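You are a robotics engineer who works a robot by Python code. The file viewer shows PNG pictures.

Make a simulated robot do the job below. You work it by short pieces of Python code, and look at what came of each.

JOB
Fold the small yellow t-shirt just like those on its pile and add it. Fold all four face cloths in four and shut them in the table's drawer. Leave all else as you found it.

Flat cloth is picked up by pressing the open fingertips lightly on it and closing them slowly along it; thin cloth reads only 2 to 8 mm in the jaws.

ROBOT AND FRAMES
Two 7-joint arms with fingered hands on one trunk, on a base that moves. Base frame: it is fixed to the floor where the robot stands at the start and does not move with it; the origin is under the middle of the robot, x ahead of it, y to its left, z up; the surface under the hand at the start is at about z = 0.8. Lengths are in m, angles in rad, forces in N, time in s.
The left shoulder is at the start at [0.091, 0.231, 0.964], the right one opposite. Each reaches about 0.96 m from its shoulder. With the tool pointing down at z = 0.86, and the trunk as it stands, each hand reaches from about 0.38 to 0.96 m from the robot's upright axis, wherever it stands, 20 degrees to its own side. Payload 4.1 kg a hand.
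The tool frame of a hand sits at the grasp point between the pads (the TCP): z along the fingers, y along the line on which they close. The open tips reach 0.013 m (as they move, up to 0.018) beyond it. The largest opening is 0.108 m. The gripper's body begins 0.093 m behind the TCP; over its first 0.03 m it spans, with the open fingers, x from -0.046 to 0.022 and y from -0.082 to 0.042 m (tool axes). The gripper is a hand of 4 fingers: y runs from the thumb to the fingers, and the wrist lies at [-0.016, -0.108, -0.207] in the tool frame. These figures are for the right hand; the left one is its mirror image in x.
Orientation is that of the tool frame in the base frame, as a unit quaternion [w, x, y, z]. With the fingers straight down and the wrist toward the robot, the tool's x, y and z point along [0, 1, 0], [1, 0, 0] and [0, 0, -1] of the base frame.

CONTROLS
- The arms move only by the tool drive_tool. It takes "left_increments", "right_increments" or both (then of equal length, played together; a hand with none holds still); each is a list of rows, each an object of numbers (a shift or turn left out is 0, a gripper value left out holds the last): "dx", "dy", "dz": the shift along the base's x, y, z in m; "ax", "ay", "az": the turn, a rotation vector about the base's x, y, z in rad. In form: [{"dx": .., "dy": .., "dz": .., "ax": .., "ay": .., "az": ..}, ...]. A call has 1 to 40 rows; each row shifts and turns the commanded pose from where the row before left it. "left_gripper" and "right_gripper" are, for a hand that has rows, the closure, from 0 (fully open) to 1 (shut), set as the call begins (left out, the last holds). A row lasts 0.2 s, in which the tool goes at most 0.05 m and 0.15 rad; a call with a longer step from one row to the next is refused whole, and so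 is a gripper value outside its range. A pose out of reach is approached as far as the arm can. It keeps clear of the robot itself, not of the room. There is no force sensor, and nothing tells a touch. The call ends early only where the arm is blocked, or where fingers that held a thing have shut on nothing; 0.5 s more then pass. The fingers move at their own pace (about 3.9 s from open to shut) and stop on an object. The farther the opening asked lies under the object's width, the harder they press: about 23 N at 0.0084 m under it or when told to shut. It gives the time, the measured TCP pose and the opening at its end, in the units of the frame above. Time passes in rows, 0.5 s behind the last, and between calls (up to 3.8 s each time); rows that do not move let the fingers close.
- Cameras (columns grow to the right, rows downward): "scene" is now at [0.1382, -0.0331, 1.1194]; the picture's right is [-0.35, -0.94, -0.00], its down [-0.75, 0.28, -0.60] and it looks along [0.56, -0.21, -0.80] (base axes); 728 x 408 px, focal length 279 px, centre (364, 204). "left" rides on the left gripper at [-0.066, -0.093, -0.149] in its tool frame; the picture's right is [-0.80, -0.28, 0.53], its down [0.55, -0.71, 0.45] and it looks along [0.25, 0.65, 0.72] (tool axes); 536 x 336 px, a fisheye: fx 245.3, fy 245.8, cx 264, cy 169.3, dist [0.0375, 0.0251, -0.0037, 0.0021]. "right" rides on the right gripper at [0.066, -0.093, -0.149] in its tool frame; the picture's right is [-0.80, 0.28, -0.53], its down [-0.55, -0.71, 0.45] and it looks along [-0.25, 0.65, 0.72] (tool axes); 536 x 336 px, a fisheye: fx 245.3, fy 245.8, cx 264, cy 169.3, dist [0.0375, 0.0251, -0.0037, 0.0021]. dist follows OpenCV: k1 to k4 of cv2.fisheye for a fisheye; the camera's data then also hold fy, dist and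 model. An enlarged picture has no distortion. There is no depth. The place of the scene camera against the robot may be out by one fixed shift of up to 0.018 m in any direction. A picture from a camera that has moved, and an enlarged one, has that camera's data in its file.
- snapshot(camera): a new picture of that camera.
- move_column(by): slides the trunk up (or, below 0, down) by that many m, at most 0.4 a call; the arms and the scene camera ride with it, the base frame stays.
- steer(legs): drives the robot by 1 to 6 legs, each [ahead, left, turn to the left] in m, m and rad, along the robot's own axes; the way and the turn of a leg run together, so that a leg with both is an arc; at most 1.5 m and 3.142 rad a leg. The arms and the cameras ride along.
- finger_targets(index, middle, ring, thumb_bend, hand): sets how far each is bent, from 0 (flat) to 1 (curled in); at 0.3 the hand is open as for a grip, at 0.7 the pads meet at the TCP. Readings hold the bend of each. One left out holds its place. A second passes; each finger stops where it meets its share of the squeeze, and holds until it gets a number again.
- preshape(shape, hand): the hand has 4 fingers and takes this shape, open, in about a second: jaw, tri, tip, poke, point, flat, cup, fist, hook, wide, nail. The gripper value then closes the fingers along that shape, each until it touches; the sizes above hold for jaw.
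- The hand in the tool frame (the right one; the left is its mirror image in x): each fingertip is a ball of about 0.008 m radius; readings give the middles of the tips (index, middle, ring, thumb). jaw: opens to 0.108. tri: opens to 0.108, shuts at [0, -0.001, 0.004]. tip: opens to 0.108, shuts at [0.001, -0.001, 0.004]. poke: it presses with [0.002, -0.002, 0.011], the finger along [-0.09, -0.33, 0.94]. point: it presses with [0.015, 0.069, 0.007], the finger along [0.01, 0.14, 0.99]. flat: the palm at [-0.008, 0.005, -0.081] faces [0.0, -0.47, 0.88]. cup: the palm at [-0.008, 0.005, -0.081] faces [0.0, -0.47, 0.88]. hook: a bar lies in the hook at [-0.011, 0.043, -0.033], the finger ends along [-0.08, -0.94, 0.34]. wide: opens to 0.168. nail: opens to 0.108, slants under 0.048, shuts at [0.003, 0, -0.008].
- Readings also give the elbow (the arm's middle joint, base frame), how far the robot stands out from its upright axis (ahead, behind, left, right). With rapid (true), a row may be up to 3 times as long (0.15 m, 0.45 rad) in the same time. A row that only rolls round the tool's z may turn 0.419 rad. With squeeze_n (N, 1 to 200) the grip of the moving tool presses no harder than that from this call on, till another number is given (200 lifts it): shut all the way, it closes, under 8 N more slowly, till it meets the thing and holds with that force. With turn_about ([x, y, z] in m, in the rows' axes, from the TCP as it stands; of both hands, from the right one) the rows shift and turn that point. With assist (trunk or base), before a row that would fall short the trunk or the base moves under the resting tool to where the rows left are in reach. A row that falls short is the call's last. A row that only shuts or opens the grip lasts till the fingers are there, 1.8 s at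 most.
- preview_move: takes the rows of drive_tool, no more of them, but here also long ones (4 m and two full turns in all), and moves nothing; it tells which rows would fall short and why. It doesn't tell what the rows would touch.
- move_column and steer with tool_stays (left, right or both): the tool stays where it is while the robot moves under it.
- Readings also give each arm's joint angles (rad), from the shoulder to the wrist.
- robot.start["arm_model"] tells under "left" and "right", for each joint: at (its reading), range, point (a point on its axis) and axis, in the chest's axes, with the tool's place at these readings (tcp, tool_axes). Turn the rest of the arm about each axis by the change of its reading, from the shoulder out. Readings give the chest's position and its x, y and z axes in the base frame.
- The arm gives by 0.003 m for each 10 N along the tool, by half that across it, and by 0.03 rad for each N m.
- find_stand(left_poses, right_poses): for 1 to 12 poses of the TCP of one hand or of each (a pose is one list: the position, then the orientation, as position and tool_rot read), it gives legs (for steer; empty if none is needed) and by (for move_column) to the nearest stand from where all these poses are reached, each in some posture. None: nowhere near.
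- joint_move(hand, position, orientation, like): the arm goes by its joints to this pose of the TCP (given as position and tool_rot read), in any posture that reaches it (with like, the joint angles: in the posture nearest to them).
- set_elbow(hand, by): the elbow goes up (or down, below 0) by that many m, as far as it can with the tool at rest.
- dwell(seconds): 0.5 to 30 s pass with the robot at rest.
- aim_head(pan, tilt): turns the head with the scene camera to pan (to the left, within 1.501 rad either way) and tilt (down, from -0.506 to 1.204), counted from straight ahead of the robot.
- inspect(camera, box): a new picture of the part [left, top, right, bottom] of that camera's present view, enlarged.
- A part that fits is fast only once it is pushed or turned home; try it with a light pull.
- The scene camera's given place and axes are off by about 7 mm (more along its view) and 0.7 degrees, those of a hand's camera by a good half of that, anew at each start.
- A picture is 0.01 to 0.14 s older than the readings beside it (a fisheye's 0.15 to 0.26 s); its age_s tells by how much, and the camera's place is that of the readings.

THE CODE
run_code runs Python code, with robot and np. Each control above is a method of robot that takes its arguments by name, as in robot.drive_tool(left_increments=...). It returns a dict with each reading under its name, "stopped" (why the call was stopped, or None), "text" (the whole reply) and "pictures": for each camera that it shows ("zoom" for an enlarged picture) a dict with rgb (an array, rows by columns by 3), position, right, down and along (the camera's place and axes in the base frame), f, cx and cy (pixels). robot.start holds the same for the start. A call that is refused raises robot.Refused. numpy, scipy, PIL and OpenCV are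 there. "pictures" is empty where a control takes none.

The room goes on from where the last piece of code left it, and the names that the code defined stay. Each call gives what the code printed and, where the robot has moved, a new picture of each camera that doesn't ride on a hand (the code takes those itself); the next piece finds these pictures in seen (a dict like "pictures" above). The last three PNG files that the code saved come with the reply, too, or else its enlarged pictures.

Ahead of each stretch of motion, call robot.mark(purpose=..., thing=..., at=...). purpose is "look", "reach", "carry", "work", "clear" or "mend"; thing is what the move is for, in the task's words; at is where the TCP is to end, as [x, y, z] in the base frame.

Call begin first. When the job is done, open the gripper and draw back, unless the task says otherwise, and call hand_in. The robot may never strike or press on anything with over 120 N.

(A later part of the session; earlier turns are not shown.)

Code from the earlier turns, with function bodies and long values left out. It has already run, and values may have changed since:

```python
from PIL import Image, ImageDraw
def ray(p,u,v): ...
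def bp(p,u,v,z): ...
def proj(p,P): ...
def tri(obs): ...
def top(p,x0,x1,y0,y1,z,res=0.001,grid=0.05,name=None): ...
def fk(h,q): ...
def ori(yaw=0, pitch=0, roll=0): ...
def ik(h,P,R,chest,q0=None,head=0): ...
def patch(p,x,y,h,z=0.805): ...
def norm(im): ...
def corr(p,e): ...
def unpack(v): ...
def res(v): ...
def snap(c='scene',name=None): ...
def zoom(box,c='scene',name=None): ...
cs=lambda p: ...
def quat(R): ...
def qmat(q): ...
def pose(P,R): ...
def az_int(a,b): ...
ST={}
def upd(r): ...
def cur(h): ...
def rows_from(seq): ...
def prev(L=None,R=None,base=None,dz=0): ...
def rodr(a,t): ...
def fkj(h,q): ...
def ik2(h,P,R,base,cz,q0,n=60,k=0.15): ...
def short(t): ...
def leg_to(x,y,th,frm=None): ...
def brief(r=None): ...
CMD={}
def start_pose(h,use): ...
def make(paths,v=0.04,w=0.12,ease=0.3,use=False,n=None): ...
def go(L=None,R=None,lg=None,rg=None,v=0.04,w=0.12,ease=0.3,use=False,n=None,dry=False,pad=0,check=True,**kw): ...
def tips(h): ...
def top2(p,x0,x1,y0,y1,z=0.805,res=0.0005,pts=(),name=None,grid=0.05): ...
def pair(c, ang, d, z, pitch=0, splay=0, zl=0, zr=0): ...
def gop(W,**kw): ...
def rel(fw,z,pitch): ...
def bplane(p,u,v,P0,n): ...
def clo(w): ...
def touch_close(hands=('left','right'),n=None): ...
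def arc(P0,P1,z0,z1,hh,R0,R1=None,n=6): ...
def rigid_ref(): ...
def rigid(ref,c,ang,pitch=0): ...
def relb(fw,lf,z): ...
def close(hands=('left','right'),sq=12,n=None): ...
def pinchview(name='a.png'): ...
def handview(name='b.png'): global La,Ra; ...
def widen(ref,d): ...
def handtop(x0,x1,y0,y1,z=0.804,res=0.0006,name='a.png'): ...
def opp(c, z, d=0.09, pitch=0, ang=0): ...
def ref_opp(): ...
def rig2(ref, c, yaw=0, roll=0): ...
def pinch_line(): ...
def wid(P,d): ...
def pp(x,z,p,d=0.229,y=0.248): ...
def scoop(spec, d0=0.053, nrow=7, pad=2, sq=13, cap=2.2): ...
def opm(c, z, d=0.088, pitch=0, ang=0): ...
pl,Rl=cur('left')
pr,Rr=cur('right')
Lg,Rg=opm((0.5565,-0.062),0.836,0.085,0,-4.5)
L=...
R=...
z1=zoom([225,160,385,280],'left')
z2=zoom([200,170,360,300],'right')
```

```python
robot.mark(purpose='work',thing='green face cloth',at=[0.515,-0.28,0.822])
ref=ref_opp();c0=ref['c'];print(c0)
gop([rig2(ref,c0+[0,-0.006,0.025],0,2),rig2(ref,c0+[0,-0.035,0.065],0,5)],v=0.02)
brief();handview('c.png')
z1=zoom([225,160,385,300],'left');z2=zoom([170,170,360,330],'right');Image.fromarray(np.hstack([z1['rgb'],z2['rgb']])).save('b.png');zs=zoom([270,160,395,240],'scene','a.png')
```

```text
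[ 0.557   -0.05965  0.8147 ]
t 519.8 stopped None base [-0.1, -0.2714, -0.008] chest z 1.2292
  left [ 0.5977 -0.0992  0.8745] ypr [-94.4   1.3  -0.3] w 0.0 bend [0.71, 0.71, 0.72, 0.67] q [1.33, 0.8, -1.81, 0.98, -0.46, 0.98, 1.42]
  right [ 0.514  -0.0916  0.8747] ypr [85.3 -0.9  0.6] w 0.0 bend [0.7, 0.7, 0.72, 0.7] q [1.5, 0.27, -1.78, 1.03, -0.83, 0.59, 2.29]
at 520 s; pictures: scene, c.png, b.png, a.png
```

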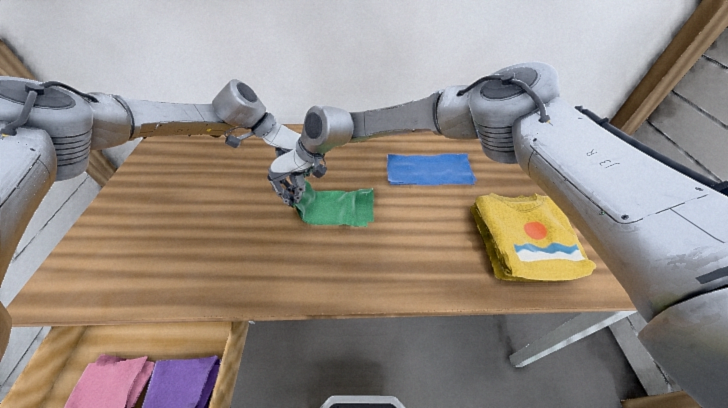

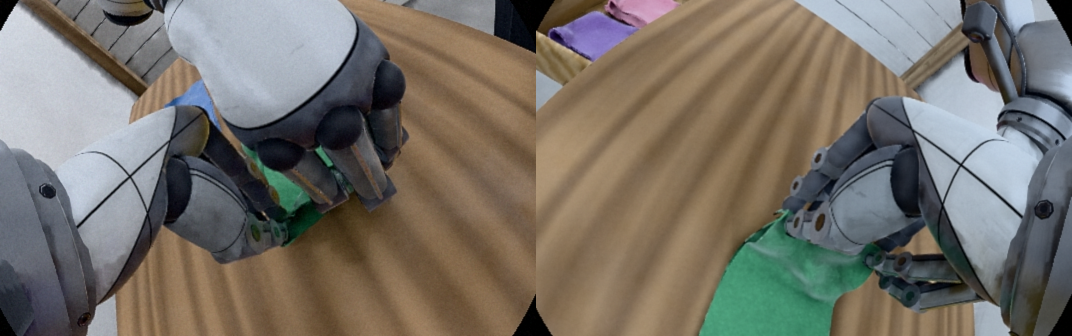

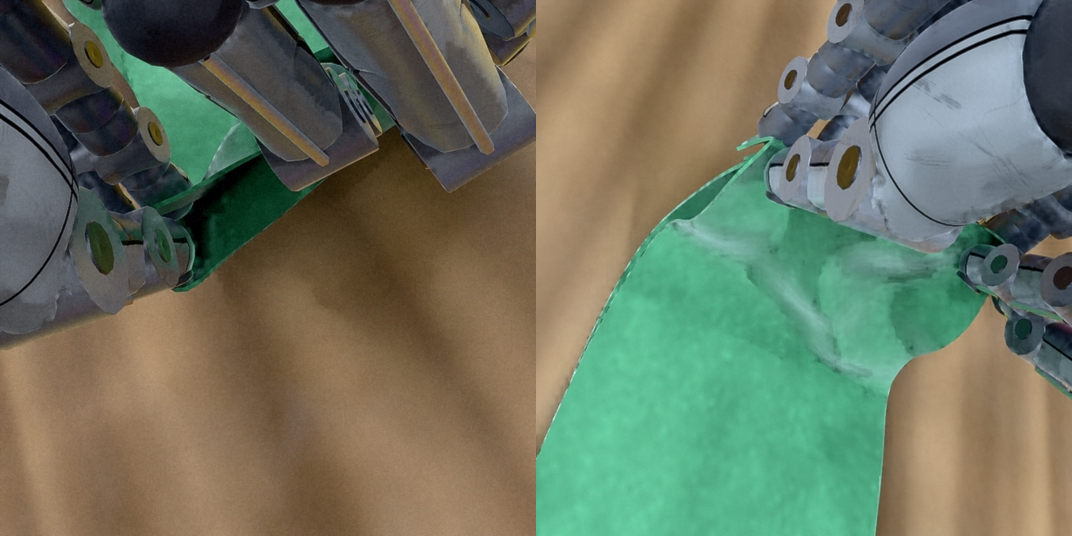

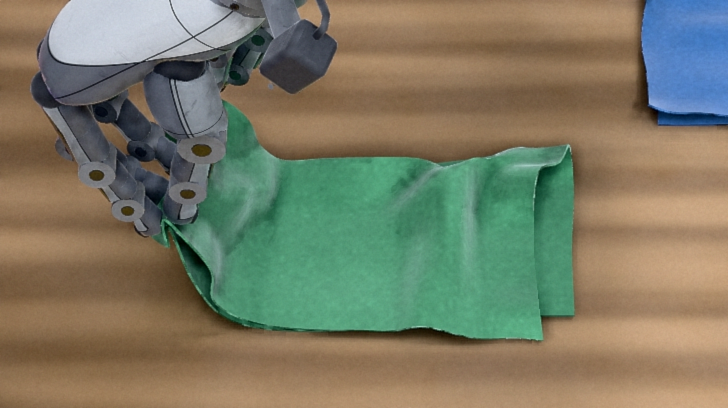

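```python
A=bp(zs,573,316,0.803);A2=bp(zs,542,340,0.805);B=bp(zs,572,146,0.81);print(A,A2,B)
top2(zs,0.45,0.67,-0.34,-0.05,z=0.804,res=0.0004,name='a.png')
```

```text
[ 0.49807915 -0.30055672  0.803     ] [ 0.4808769  -0.28389754  0.805     ] [ 0.61623241 -0.30249253  0.81      ]
at 520 s; pictures: a.png
```

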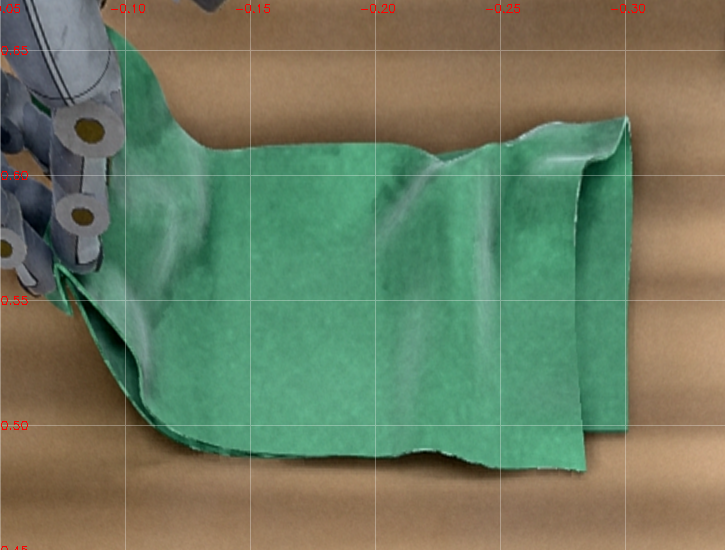

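```python
gop([rig2(ref,(0.556,-0.15,0.895),0,9),rig2(ref,(0.555,-0.21,0.878),0.5,14),rig2(ref,(0.555,-0.258,0.838),0.7,19)],v=0.025)
brief();handview('b.png');zs=zoom([300,160,410,240],'scene','a.png');handtop(0.45,0.67,-0.36,-0.12,z=0.804,res=0.0005,name='c.png')
```

```text
t 522.2 stopped None base [-0.1, -0.2714, -0.008] chest z 1.2292
  left [ 0.5967 -0.2636  0.8371] ypr [-93.9 -13.1  -1.1] w 0.0 bend [0.71, 0.71, 0.72, 0.67] q [1.47, 0.39, -1.99, 0.8, -0.58, 0.88, 1.79]
  right [ 0.5129 -0.2561  0.8399] ypr [86.  13.6  1.2] w 0.0 bend [0.7, 0.7, 0.72, 0.7] q [1.12, 0.67, -1.52, 1.3, -0.77, 0.57, 1.82]
at 522 s; pictures: scene, b.png, a.png, c.png
```

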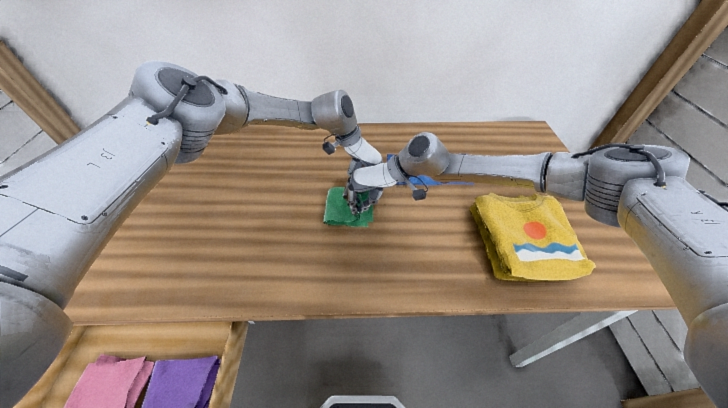

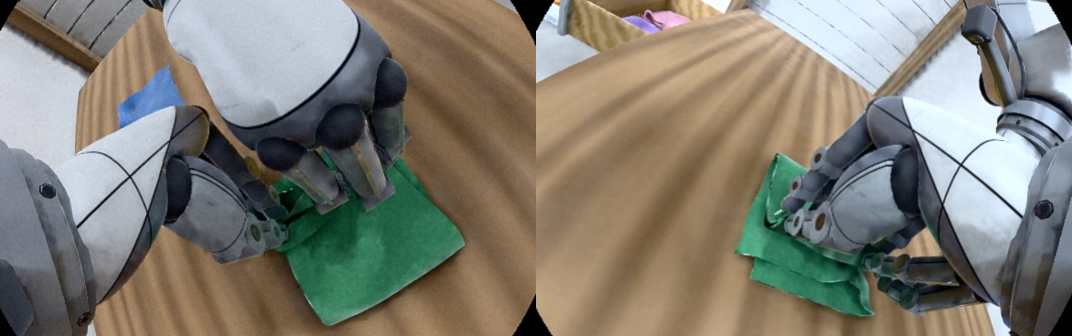

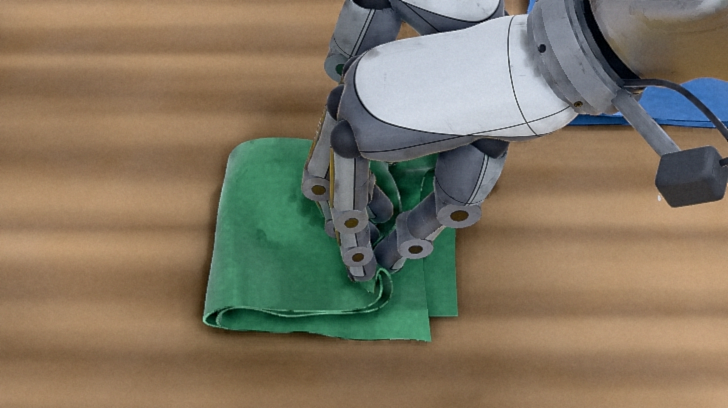

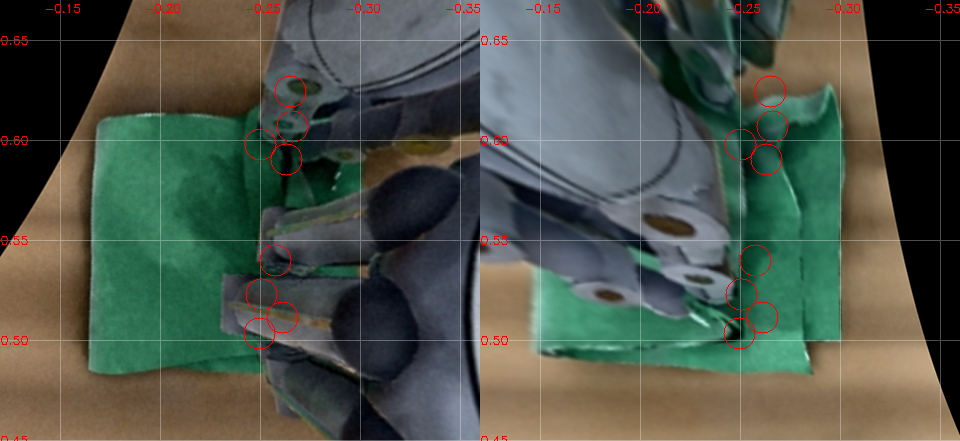

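```python
gop([rig2(ref,(0.554,-0.275,0.8245),0.7,21)],v=0.014)
robot.mark(purpose='clear',thing='green face cloth',at=[0.512,-0.30,0.87])
gop([rig2(ref,(0.554,-0.29,0.8245),0.7,21)],lg=clo(0.034),rg=clo(0.034),n=5,ease=0,use=True)
gop([rig2(ref,(0.554,-0.308,0.828),0.7,18),rig2(ref,(0.554,-0.314,0.853),0.7,12),rig2(ref,(0.554,-0.26,0.882),1.5,5)],v=0.018,use=True)
brief();handview('b.png');zs=zoom([300,160,410,240],'scene','a.png');handtop(0.45,0.67,-0.36,-0.12,z=0.807,res=0.0005,name='c.png')
```

```text
t 528.3 stopped None base [-0.1, -0.2714, -0.008] chest z 1.2292
  left [ 0.5954 -0.2601  0.8811] ypr [-92.6   0.9  -0.1] w 0.0336 bend [0.57, 0.57, 0.57, 0.58] q [1.41, 0.56, -1.81, 0.97, -0.52, 0.83, 1.68]
  right [ 0.512  -0.2551  0.8821] ypr [86.4 -0.4  0.3] w 0.0351 bend [0.58, 0.58, 0.58, 0.57] q [1.41, 0.66, -1.73, 1.35, -0.9, 0.6, 2.16]
at 528 s; pictures: scene, b.png, a.png, c.png
```

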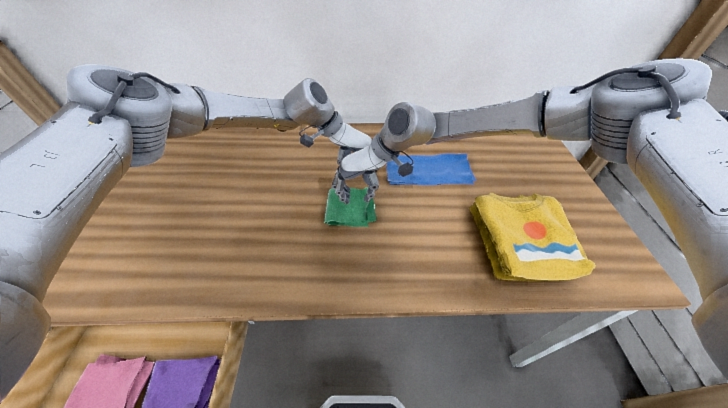

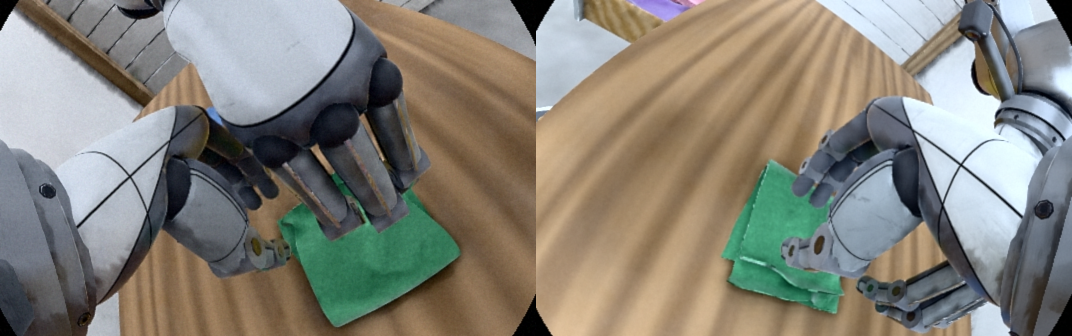

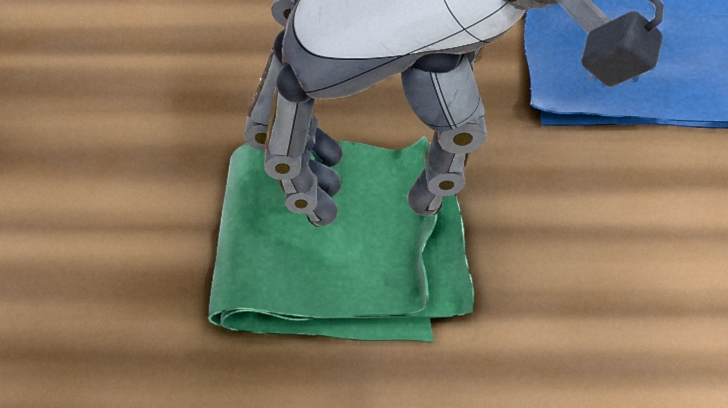

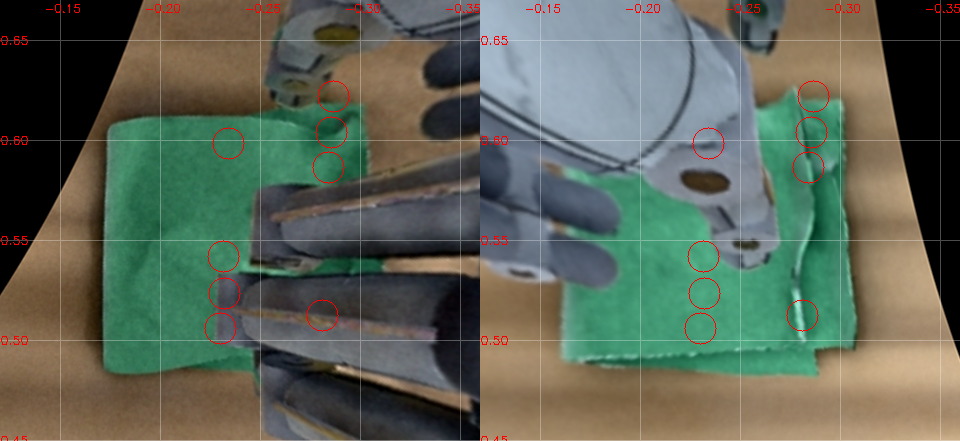

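```python
z2=zoom([180,220,320,325],'right','a.png');zs2=zoom([345,185,385,230],'scene','b.png');z1=zoom([270,180,480,335],'left','c.png')
```

```text
at 528 s; pictures: a.png, b.png, c.png
```

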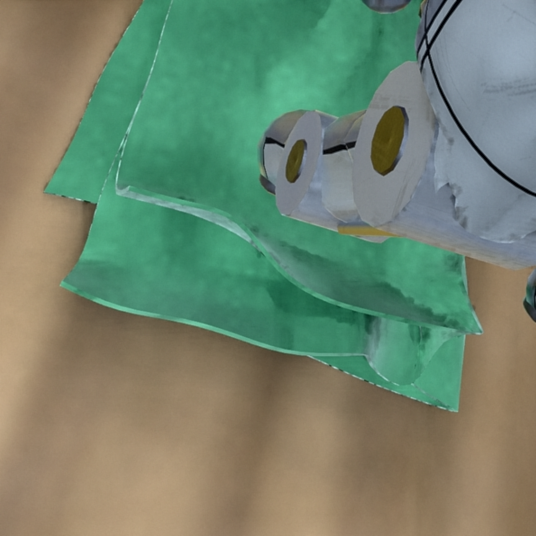

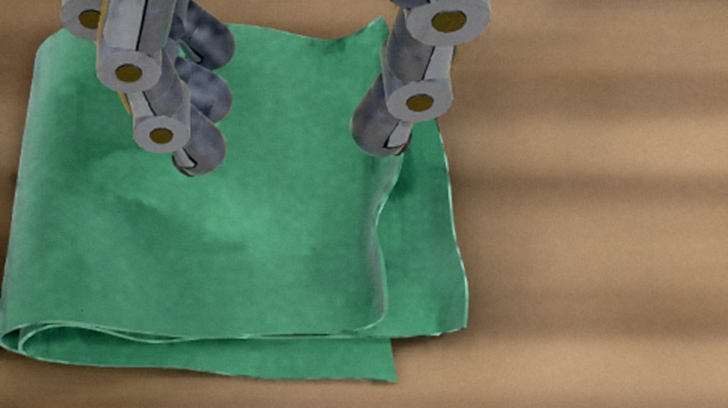

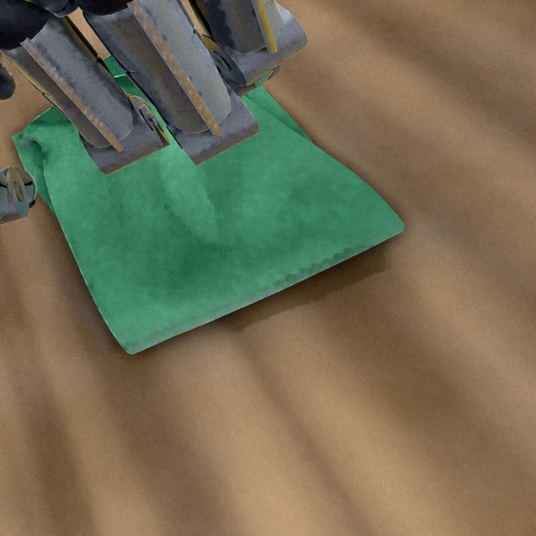

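```python
robot.mark(purpose='reach',thing='green face cloth',at=[0.506,-0.178,0.811])
go(L=[((0.593,-0.205,0.868),ori(-91,4)),((0.592,-0.179,0.842),ori(-90,5.8))],R=[((0.508,-0.203,0.868),ori(89,-4)),((0.506,-0.178,0.842),ori(90,-5.5))],lg=clo(0.037),rg=clo(0.037),v=0.025)
brief();handview();handtop(0.45,0.67,-0.30,-0.08,z=0.809,res=0.0005,name='a.png')
```

```text
t 530.4 stopped None base [-0.1, -0.2714, -0.008] chest z 1.229
  left [ 0.5926 -0.1789  0.8429] ypr [-90.2   5.8   0. ] w 0.036 bend [0.56, 0.56, 0.56, 0.57] q [1.27, 0.7, -1.75, 1.0, -0.44, 0.82, 1.49]
  right [ 0.5066 -0.1772  0.8415] ypr [90.2 -6.   0. ] w 0.0375 bend [0.56, 0.56, 0.56, 0.56] q [1.44, 0.41, -1.78, 1.14, -0.94, 0.64, 2.22]
at 530 s; pictures: scene, b.png, a.png
```

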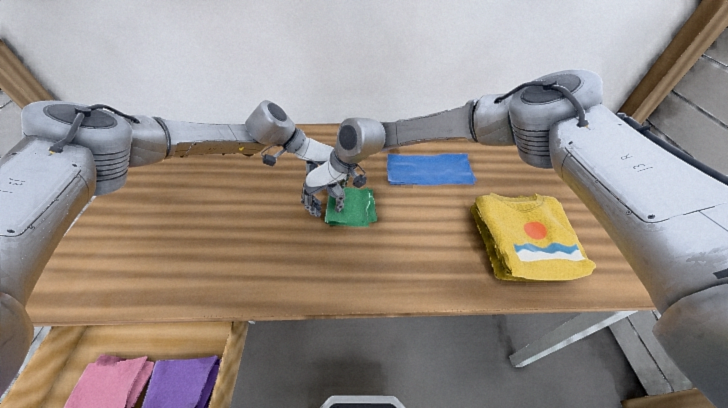

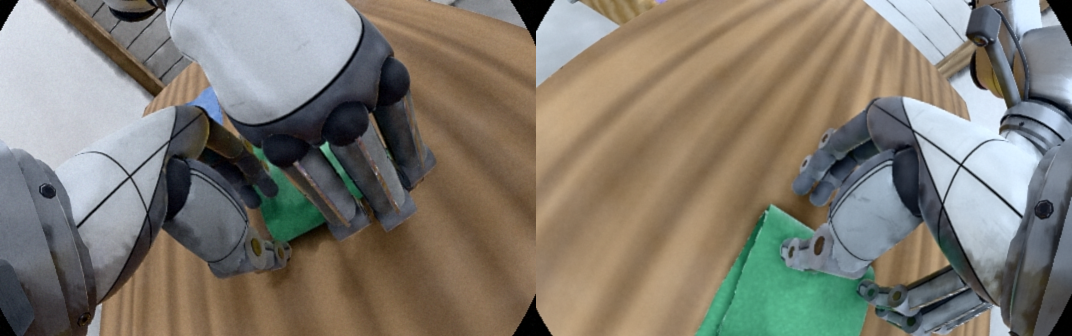

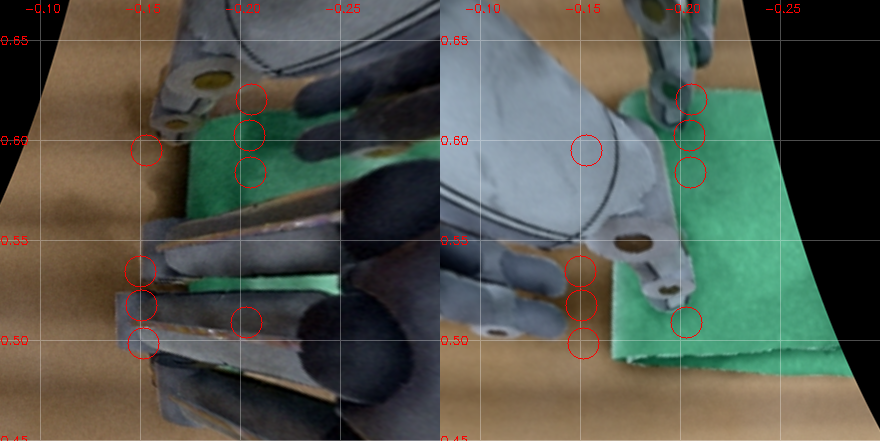

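```python
go(L=[((0.593,-0.181,0.8115),ori(-90,5.8))],R=[((0.507,-0.178,0.8112),ori(90,-5.5))],v=0.013)
print(tips('left').round(4),tips('right').round(4))
scoop({'left':((0.593,-0.181,0.811),-90,5.8),'right':((0.507,-0.178,0.8106),90,-5.5)},d0=0.053,sq=13)
print(tips('left').round(4),tips('right').round(4));brief();handview('c.png')
z1=zoom([225,160,385,280],'left');z2=zoom([190,170,360,310],'right');Image.fromarray(np.hstack([z1['rgb'],z2['rgb']])).save('b.png');zs=zoom([295,175,385,235],'scene','a.png')
```

```text
[[ 0.5856 -0.2074  0.8144]
 [ 0.6031 -0.2071  0.8141]
 [ 0.6209 -0.208   0.8184]
 [ 0.5948 -0.1543  0.81  ]] [[ 0.4987 -0.1533  0.8078]
 [ 0.517  -0.1514  0.8085]
 [ 0.5343 -0.1511  0.8111]
 [ 0.5087 -0.2054  0.8146]]
[[ 0.5842 -0.1876  0.8144]
 [ 0.6031 -0.189   0.8148]
 [ 0.6204 -0.1823  0.8174]
 [ 0.5929 -0.1702  0.8102]] [[ 0.498  -0.1715  0.8083]
 [ 0.5169 -0.1735  0.8106]
 [ 0.5357 -0.1771  0.8144]
 [ 0.5075 -0.1929  0.8139]]
t 534.0 stopped None base [-0.1, -0.2715, -0.01] chest z 1.229
  left [ 0.5928 -0.1818  0.8169] ypr [-89.8  12.7   0.1] w 0.0 bend [0.7, 0.7, 0.72, 0.67] q [1.15, 0.66, -1.66, 0.91, -0.36, 0.87, 1.34]
  right [ 0.5074 -0.1771  0.815 ] ypr [ 89.6 -11.7  -0.2] w 0.0015 bend [0.7, 0.7, 0.72, 0.66] q [1.45, 0.32, -1.85, 1.04, -0.96, 0.68, 2.26]
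at 534 s; pictures: scene, c.png, b.png, a.png
```

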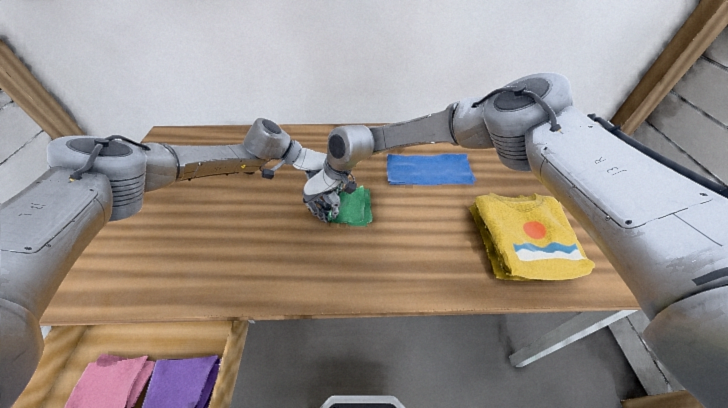

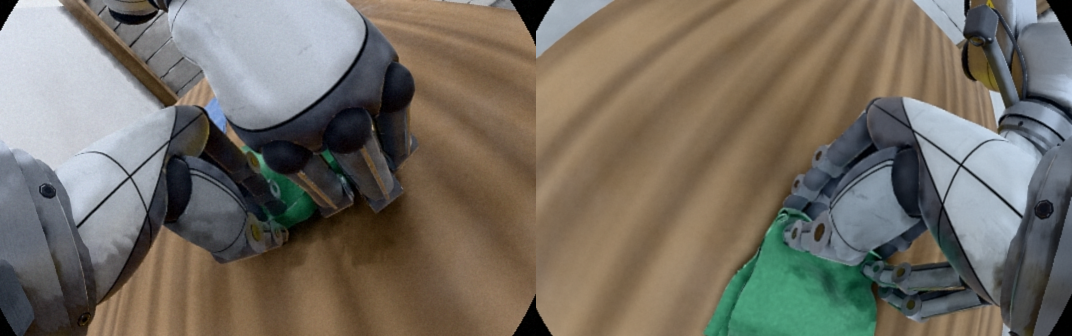

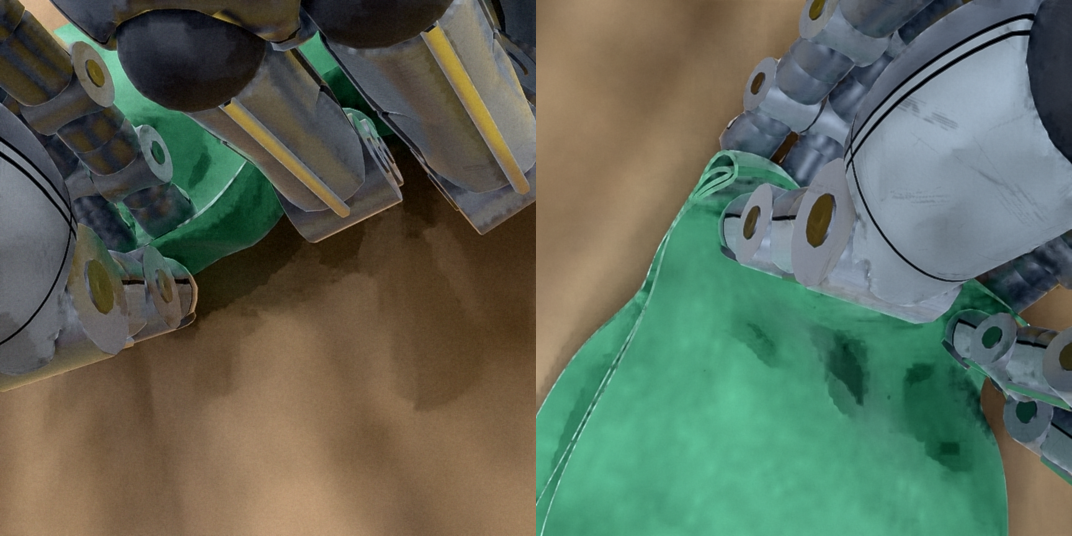

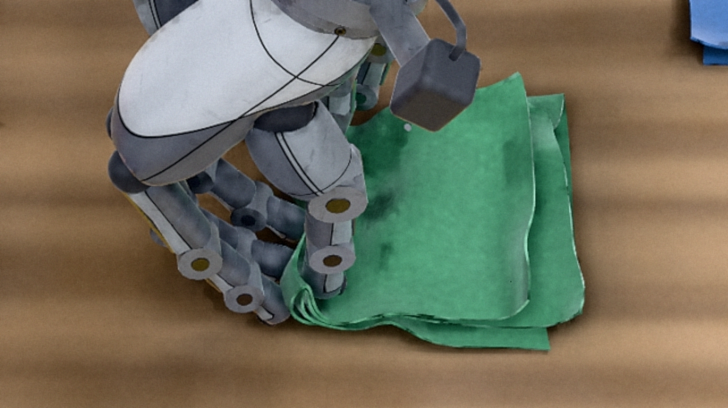

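```python
robot.mark(purpose='carry',thing='green face cloth',at=[0.08,0.16,0.725])
ref=ref_opp();d=ref['L'][0]-ref['R'][0];a0=np.degrees(np.arctan2(d[1],d[0]));print(ref['c'],a0,np.linalg.norm(d));yw=1.6-a0
c0=ref['c']
W2=[rig2(ref,(0.14,-0.03,0.90),yw,5),rig2(ref,(0.122,-0.025,0.858),yw,4),rig2(ref,(0.122,0.015,0.843),yw,3),rig2(ref,(0.122,0.06,0.825),yw,2),rig2(ref,(0.122,0.10,0.79),yw,1),rig2(ref,(0.122,0.135,0.755),yw,0),rig2(ref,(0.122,0.16,0.728),yw,0)]
gop([rig2(ref,(c0[0],c0[1],0.87),0,3),rig2(ref,(c0[0]-0.02,c0[1]-0.005,0.945),0,7),rig2(ref,(0.42,-0.27,0.955),-2,8)],v=0.033,lg=1,rg=1)
brief();handview('b.png');zs=zoom([310,150,420,300],'scene','a.png')
for base in[(-0.297,-0.02,0.1),(-0.297,-0.08,0.15),(-0.28,-0.12,0.22),(-0.27,-0.18,0.3)]:
    print(base,short(prev(L=[p[0] for p in W2],R=[p[1] for p in W2],base=base))[:200])
```

```text
[ 0.5501  -0.17945  0.81595] -3.1501027578449823 0.08555033606012313
t 536.7 stopped None base [-0.1, -0.2714, -0.008] chest z 1.229
  left [ 0.4611 -0.2742  0.9502] ypr [-91.8   4.9  -0.5] w 0.0 bend [0.7, 0.7, 0.72, 0.68] q [1.54, 0.83, -1.85, 1.64, -0.65, 0.5, 1.97]
  right [ 0.3759 -0.269   0.9508] ypr [88.2 -3.9  0.1] w 0.0 bend [0.7, 0.7, 0.71, 0.67] q [1.71, 0.8, -1.93, 1.87, -1.14, 0.42, 2.65]
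(-0.297, -0.02, 0.1) every row is in reach
(-0.297, -0.08, 0.15) every row is in reach
(-0.28, -0.12, 0.22) every row is in reach
(-0.27, -0.18, 0.3) every row is in reach
at 539 s; pictures: scene, b.png, a.png
```

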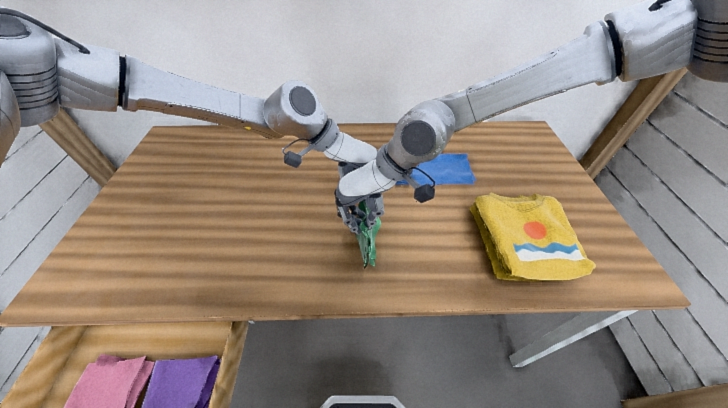

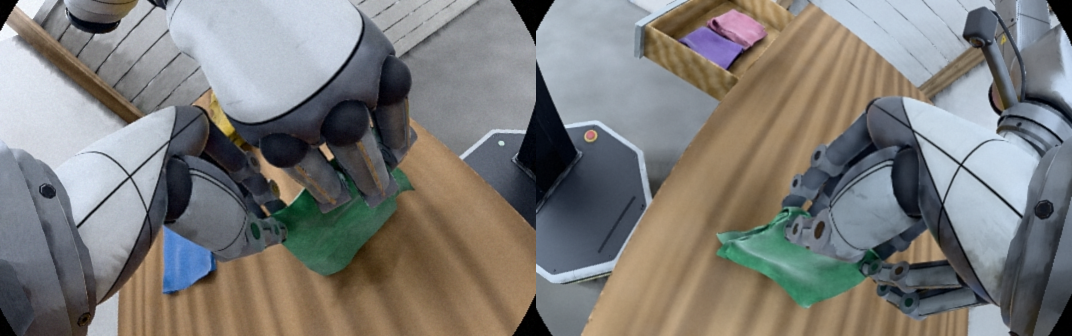

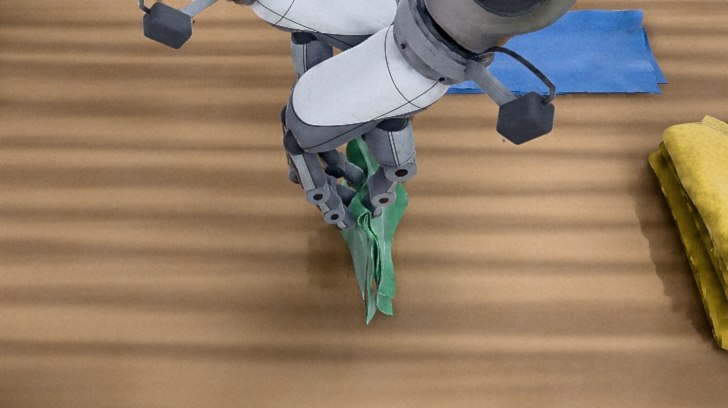

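```python
upd(robot.steer(legs=[leg_to(-0.28,-0.13,0.21)]));CMD.clear();brief()
gop(W2,dry=True)
gop(W2[:5],v=0.028)
brief();handview('b.png');zs=zoom([290,220,440,360],'scene','a.png')
```

```text
t 541.1 stopped None base [-0.2832, -0.1244, 0.209] chest z 1.229
  left [ 0.2692 -0.0122  0.949 ] ypr [-79.6   4.9  -0.6] w 0.0 bend [0.7, 0.7, 0.72, 0.68] q [1.54, 0.83, -1.85, 1.63, -0.65, 0.5, 1.97]
  right [ 0.1848 -0.0246  0.9507] ypr [100.4  -4.1   0.4] w 0.0003 bend [0.7, 0.7, 0.71, 0.67] q [1.71, 0.8, -1.93, 1.87, -1.13, 0.42, 2.65]
11 rows: every row is in reach
t 545.5 stopped None base [-0.2831, -0.1245, 0.209] chest z 1.2283
  left [0.1639 0.101  0.7911] ypr [-85.2  12.    0.4] w 0.0 bend [0.7, 0.7, 0.72, 0.68] q [0.97, 1.03, -1.65, 1.66, -0.66, 0.55, 1.4]
  right [0.0786 0.0993 0.7893] ypr [ 94.4 -10.6  -0.1] w 0.0 bend [0.7, 0.7, 0.71, 0.67] q [1.88, 0.03, -2.42, 1.74, -0.3, -0.2, 2.4]
at 546 s; pictures: scene, b.png, a.png
```

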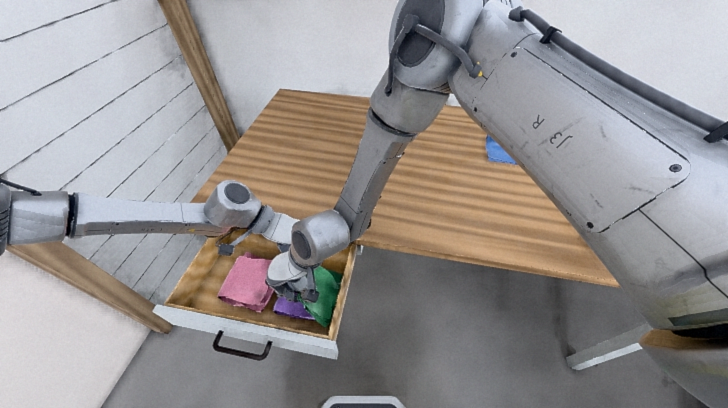

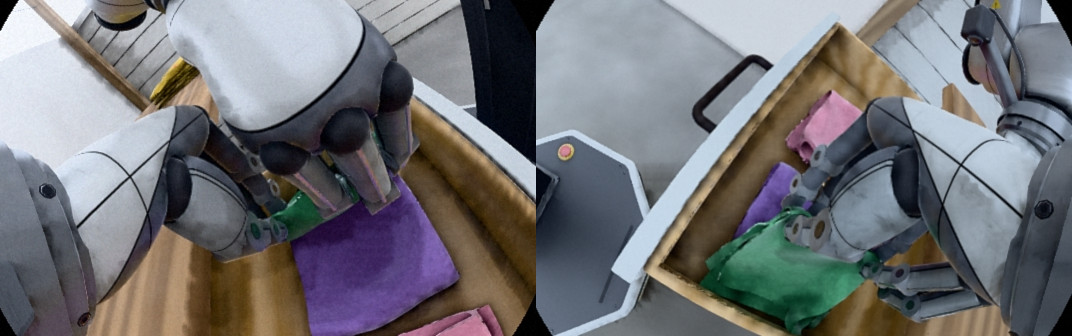

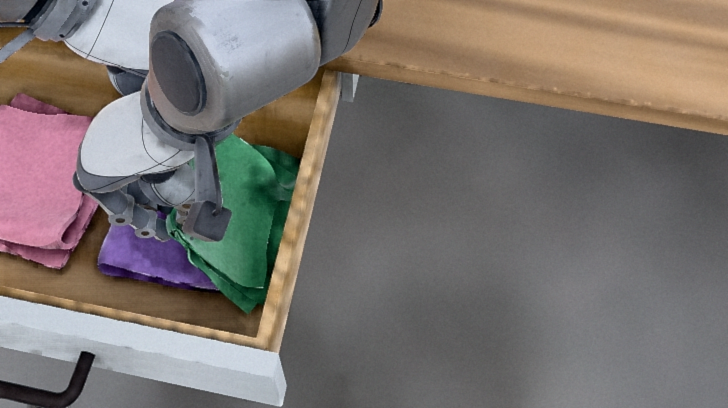

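```python
z2=zoom([150,190,350,336],'right','c.png')
gop([rig2(ref,(0.123,0.137,0.757),yw,0),rig2(ref,(0.124,0.165,0.73),yw,-1)],v=0.018)
brief();handview('b.png');zs=zoom([240,235,370,345],'scene','a.png');print(tips('left').round(4),tips('right').round(4))
```

```text
t 549.2 stopped None base [-0.2831, -0.1245, 0.209] chest z 1.2293
  left [0.1663 0.1664 0.7316] ypr [-84.8  13.7  -0. ] w 0.0 bend [0.7, 0.7, 0.72, 0.68] q [0.81, 1.01, -1.56, 1.42, -0.55, 0.72, 1.15]
  right [0.0808 0.1635 0.7294] ypr [ 94.6 -12.8  -0.1] w 0.0 bend [0.7, 0.7, 0.71, 0.67] q [1.18, 0.1, -1.76, 1.62, 0.84, -0.84, 0.58]
[[0.1582 0.1588 0.7279]
 [0.1781 0.1598 0.7285]
 [0.1938 0.1683 0.732 ]
 [0.1653 0.1762 0.7264]] [[0.0699 0.1668 0.7235]
 [0.0904 0.1681 0.7239]
 [0.1089 0.1667 0.7281]
 [0.0803 0.1518 0.7294]]
at 549 s; pictures: scene, c.png, b.png, a.png
```

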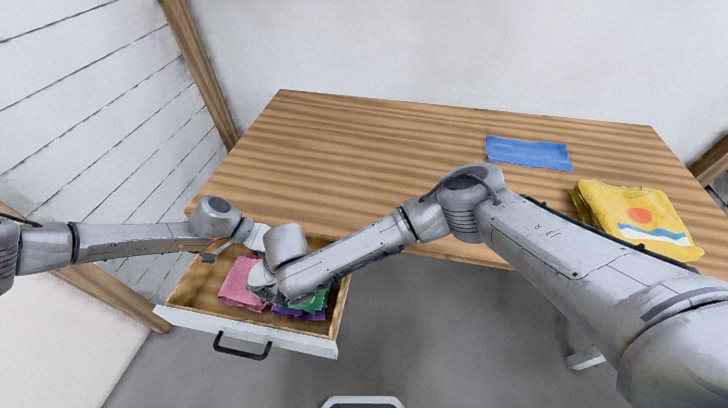

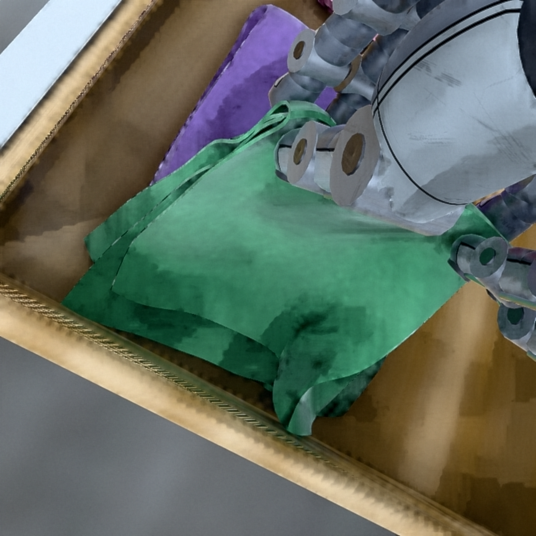

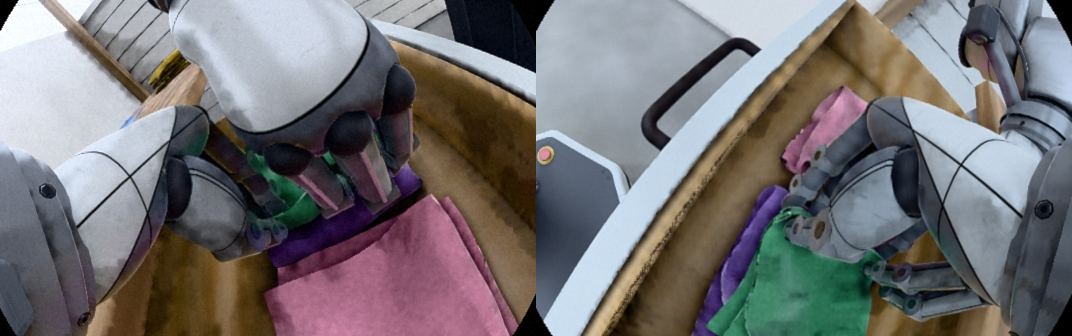

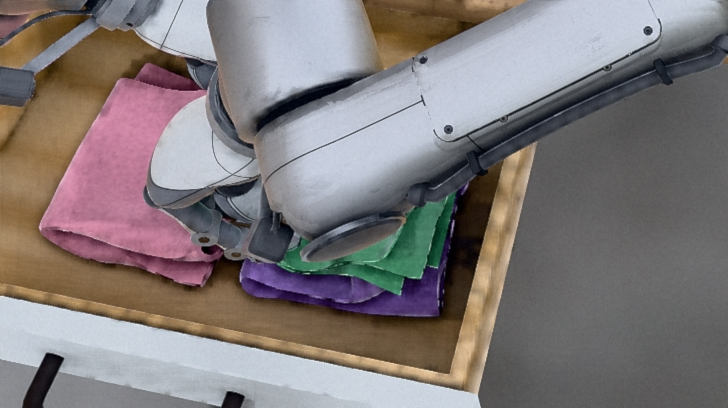

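```python
robot.mark(purpose='clear',thing='green face cloth',at=[0.12,0.10,0.88])
gop([rig2(ref,(0.124,0.174,0.73),yw,-1)],lg=clo(0.036),rg=clo(0.036),n=6,ease=0)
Wc=[rig2(ref,(0.124,0.18,0.765),yw,2),rig2(ref,(0.13,0.15,0.85),yw,8),rig2(ref,(0.24,0.02,0.90),yw+3,12)]
gop(Wc,dry=True);gop(Wc,v=0.035)
brief();handview();zs=zoom([200,235,370,345],'scene','a.png');top2(zs,0.0,0.25,0.0,0.42,z=0.705,res=0.0005,name='c.png')
```

```text
9 rows: every row is in reach
t 554.4 stopped None base [-0.2831, -0.1245, 0.209] chest z 1.2282
  left [0.2827 0.0222 0.9018] ypr [-82.5   1.3   1.6] w 0.0363 bend [0.57, 0.57, 0.57, 0.56] q [1.43, 0.81, -1.78, 1.52, -0.79, 0.6, 1.93]
  right [0.1974 0.0165 0.8979] ypr [97.   0.2 -2. ] w 0.0369 bend [0.57, 0.57, 0.57, 0.56] q [1.34, 0.75, -1.63, 2.13, 1.0, -0.63, 0.37]
at 554 s; pictures: scene, b.png, a.png, c.png
```

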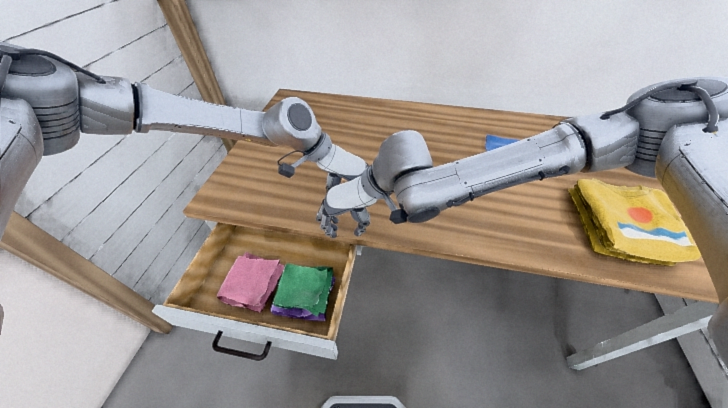

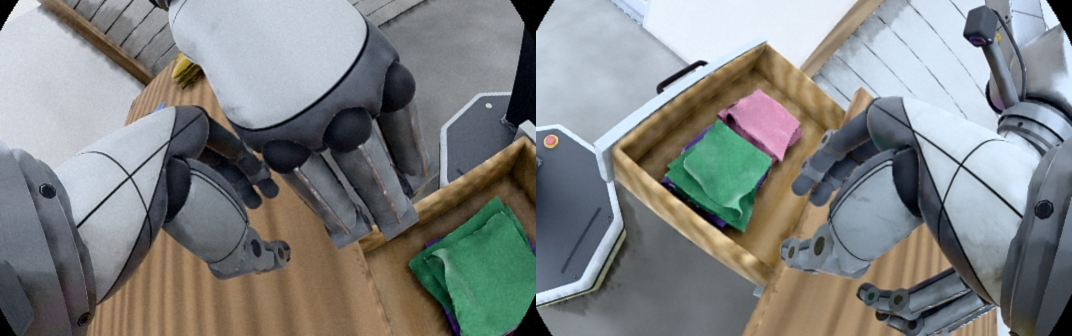

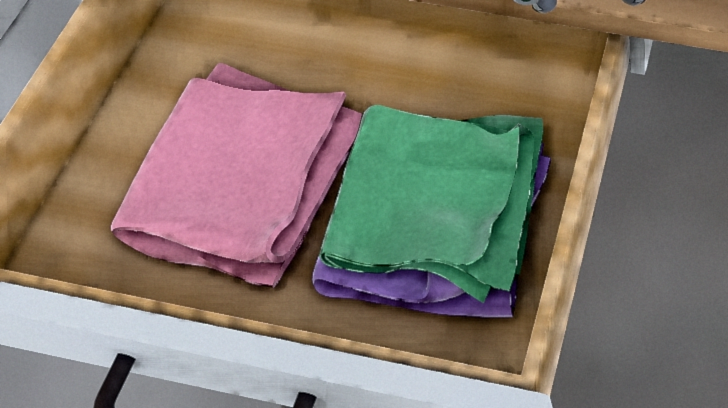

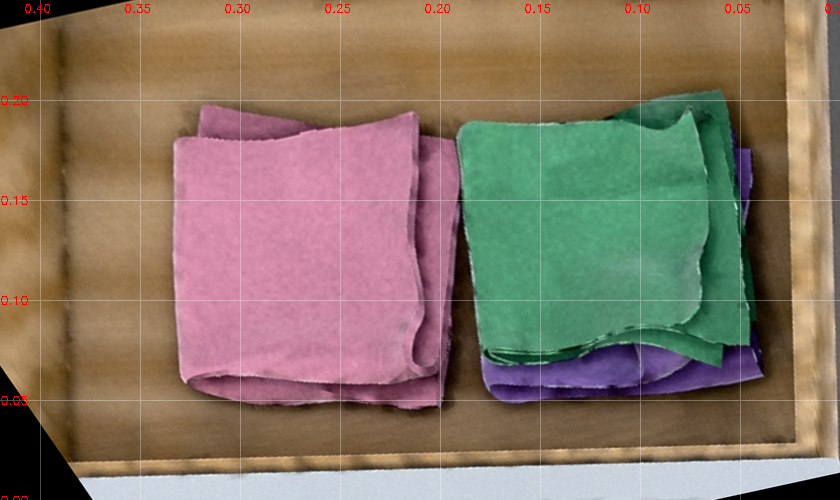

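```python
zs=zoom([262,255,342,330],'scene','a.png');z2=zoom([115,110,245,240],'right','b.png');z1=zoom([400,185,536,336],'left','c.png')
```

```text
at 554 s; pictures: a.png, b.png, c.png
```

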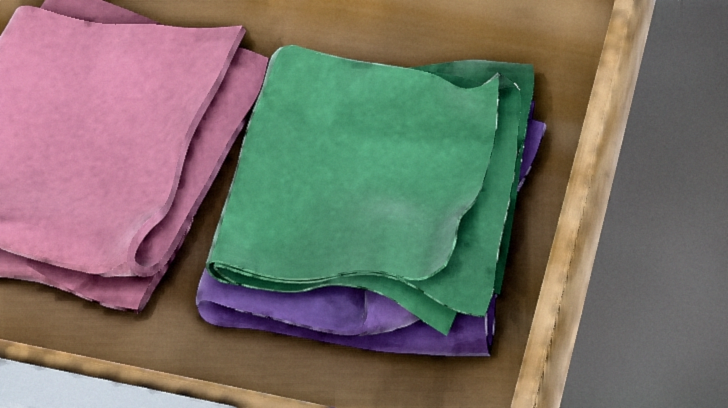

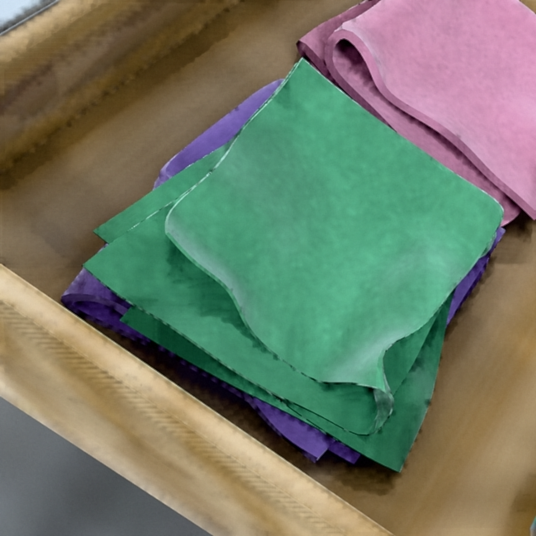

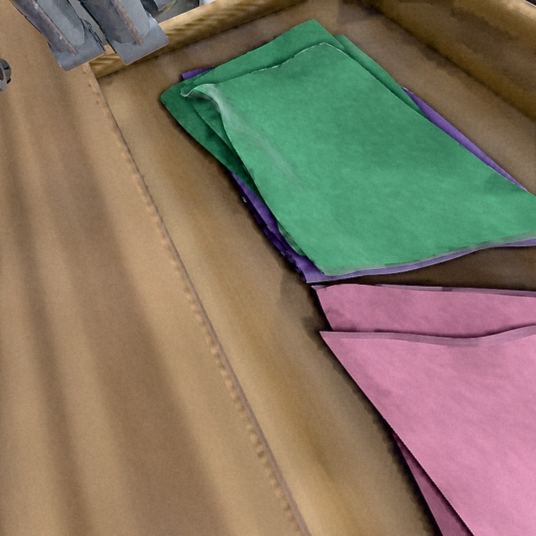

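```python
zs=zoom([475,120,585,182],'scene','a.png');top2(zs,0.60,0.82,-0.66,-0.30,z=0.805,res=0.0005,name='b.png')
SW=[((opp((0.50,-0.45),0.9)[0][0]+[0.09,0.15,0],ori(-90)),(opp((0.50,-0.45),0.9)[1][0]+[-0.09,-0.05,0],ori(90))),((opp((0.6,-0.55),0.89)[0][0]+[0,0.15,0],ori(-90)),(opp((0.6,-0.55),0.89)[1][0]+[0,-0.05,0],ori(90)))]
P=SW+[opp((0.708,-0.61),0.836,0.09,3),opp((0.708,-0.61),0.81,0.09,6),opp((0.708,-0.49),0.90,0.09,0),opp((0.708,-0.37),0.824,0.09,-15),opp((0.708,-0.335),0.83,0.09,-12),opp((0.708,-0.48),0.812,0.09,12),opp((0.68,-0.48),0.945,0.09,6)]
for base in[(0.03,-0.45,0.0),(0.05,-0.45,0.0),(0.06,-0.42,0.0),(0.06,-0.48,0.0),(0.05,-0.38,-0.1)]:
    print(base,short(prev(L=[p[0] for p in P],R=[p[1] for p in P],base=base))[:230])
```

```text
(0.03, -0.45, 0.0) right hand would fall short: row 7 (row 7: the arm is stretched; short by 0.012 m and 0.017 rad; another posture of the arm reaches the last pose; with assist the robot looks for a place from which the rows are in reach)
(0.05, -0.45, 0.0) every row is in reach
(0.06, -0.42, 0.0) every row is in reach
(0.06, -0.48, 0.0) every row is in reach
(0.05, -0.38, -0.1) every row is in reach
at 554 s; pictures: scene, a.png, b.png
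```

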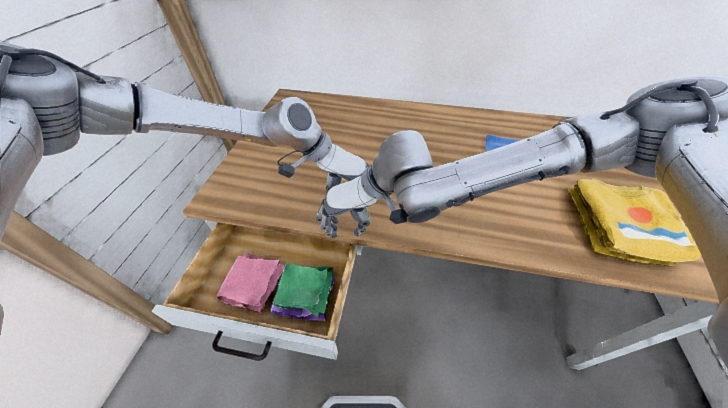

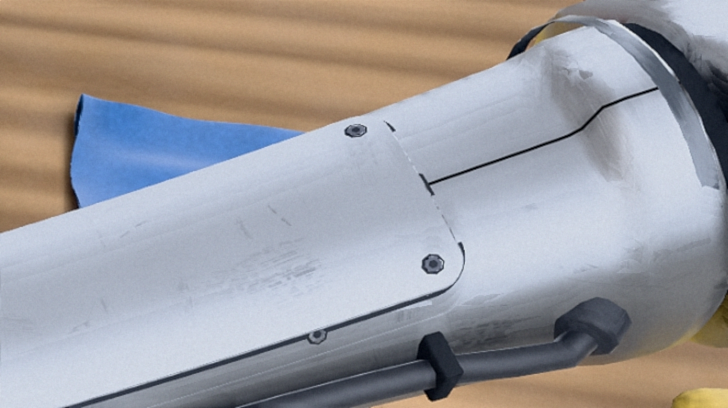

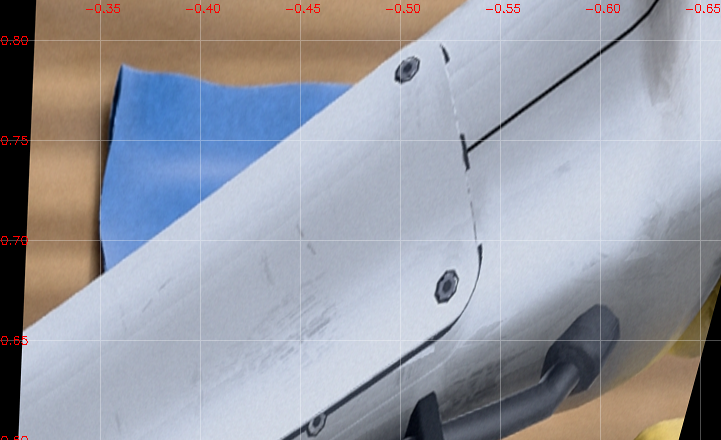

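```python
robot.mark(purpose='reach',thing='blue face cloth',at=[0.662,-0.61,0.811])
print(ST['right_elbow'],ST['left_elbow'])
upd(robot.steer(legs=[leg_to(0.055,-0.44,0.0)]));CMD.clear();brief()
handview();handtop(0.58,0.84,-0.68,-0.30,z=0.804,res=0.0007,name='a.png')
```

```text
[0.231, -0.42, 1.205] [0.062, 0.357, 1.24]
t 557.8 stopped None base [0.0512, -0.4454, -0.009] chest z 1.2282
  left [ 0.6399 -0.4212  0.9016] ypr [-95.3   0.8   1.6] w 0.0363 bend [0.57, 0.57, 0.57, 0.56] q [1.43, 0.81, -1.78, 1.52, -0.79, 0.6, 1.93]
  right [ 0.5558 -0.4076  0.8983] ypr [84.2  0.2 -2.1] w 0.0369 bend [0.57, 0.57, 0.57, 0.56] q [1.34, 0.75, -1.63, 2.13, 1.0, -0.63, 0.37]
at 558 s; pictures: scene, b.png, a.png
```

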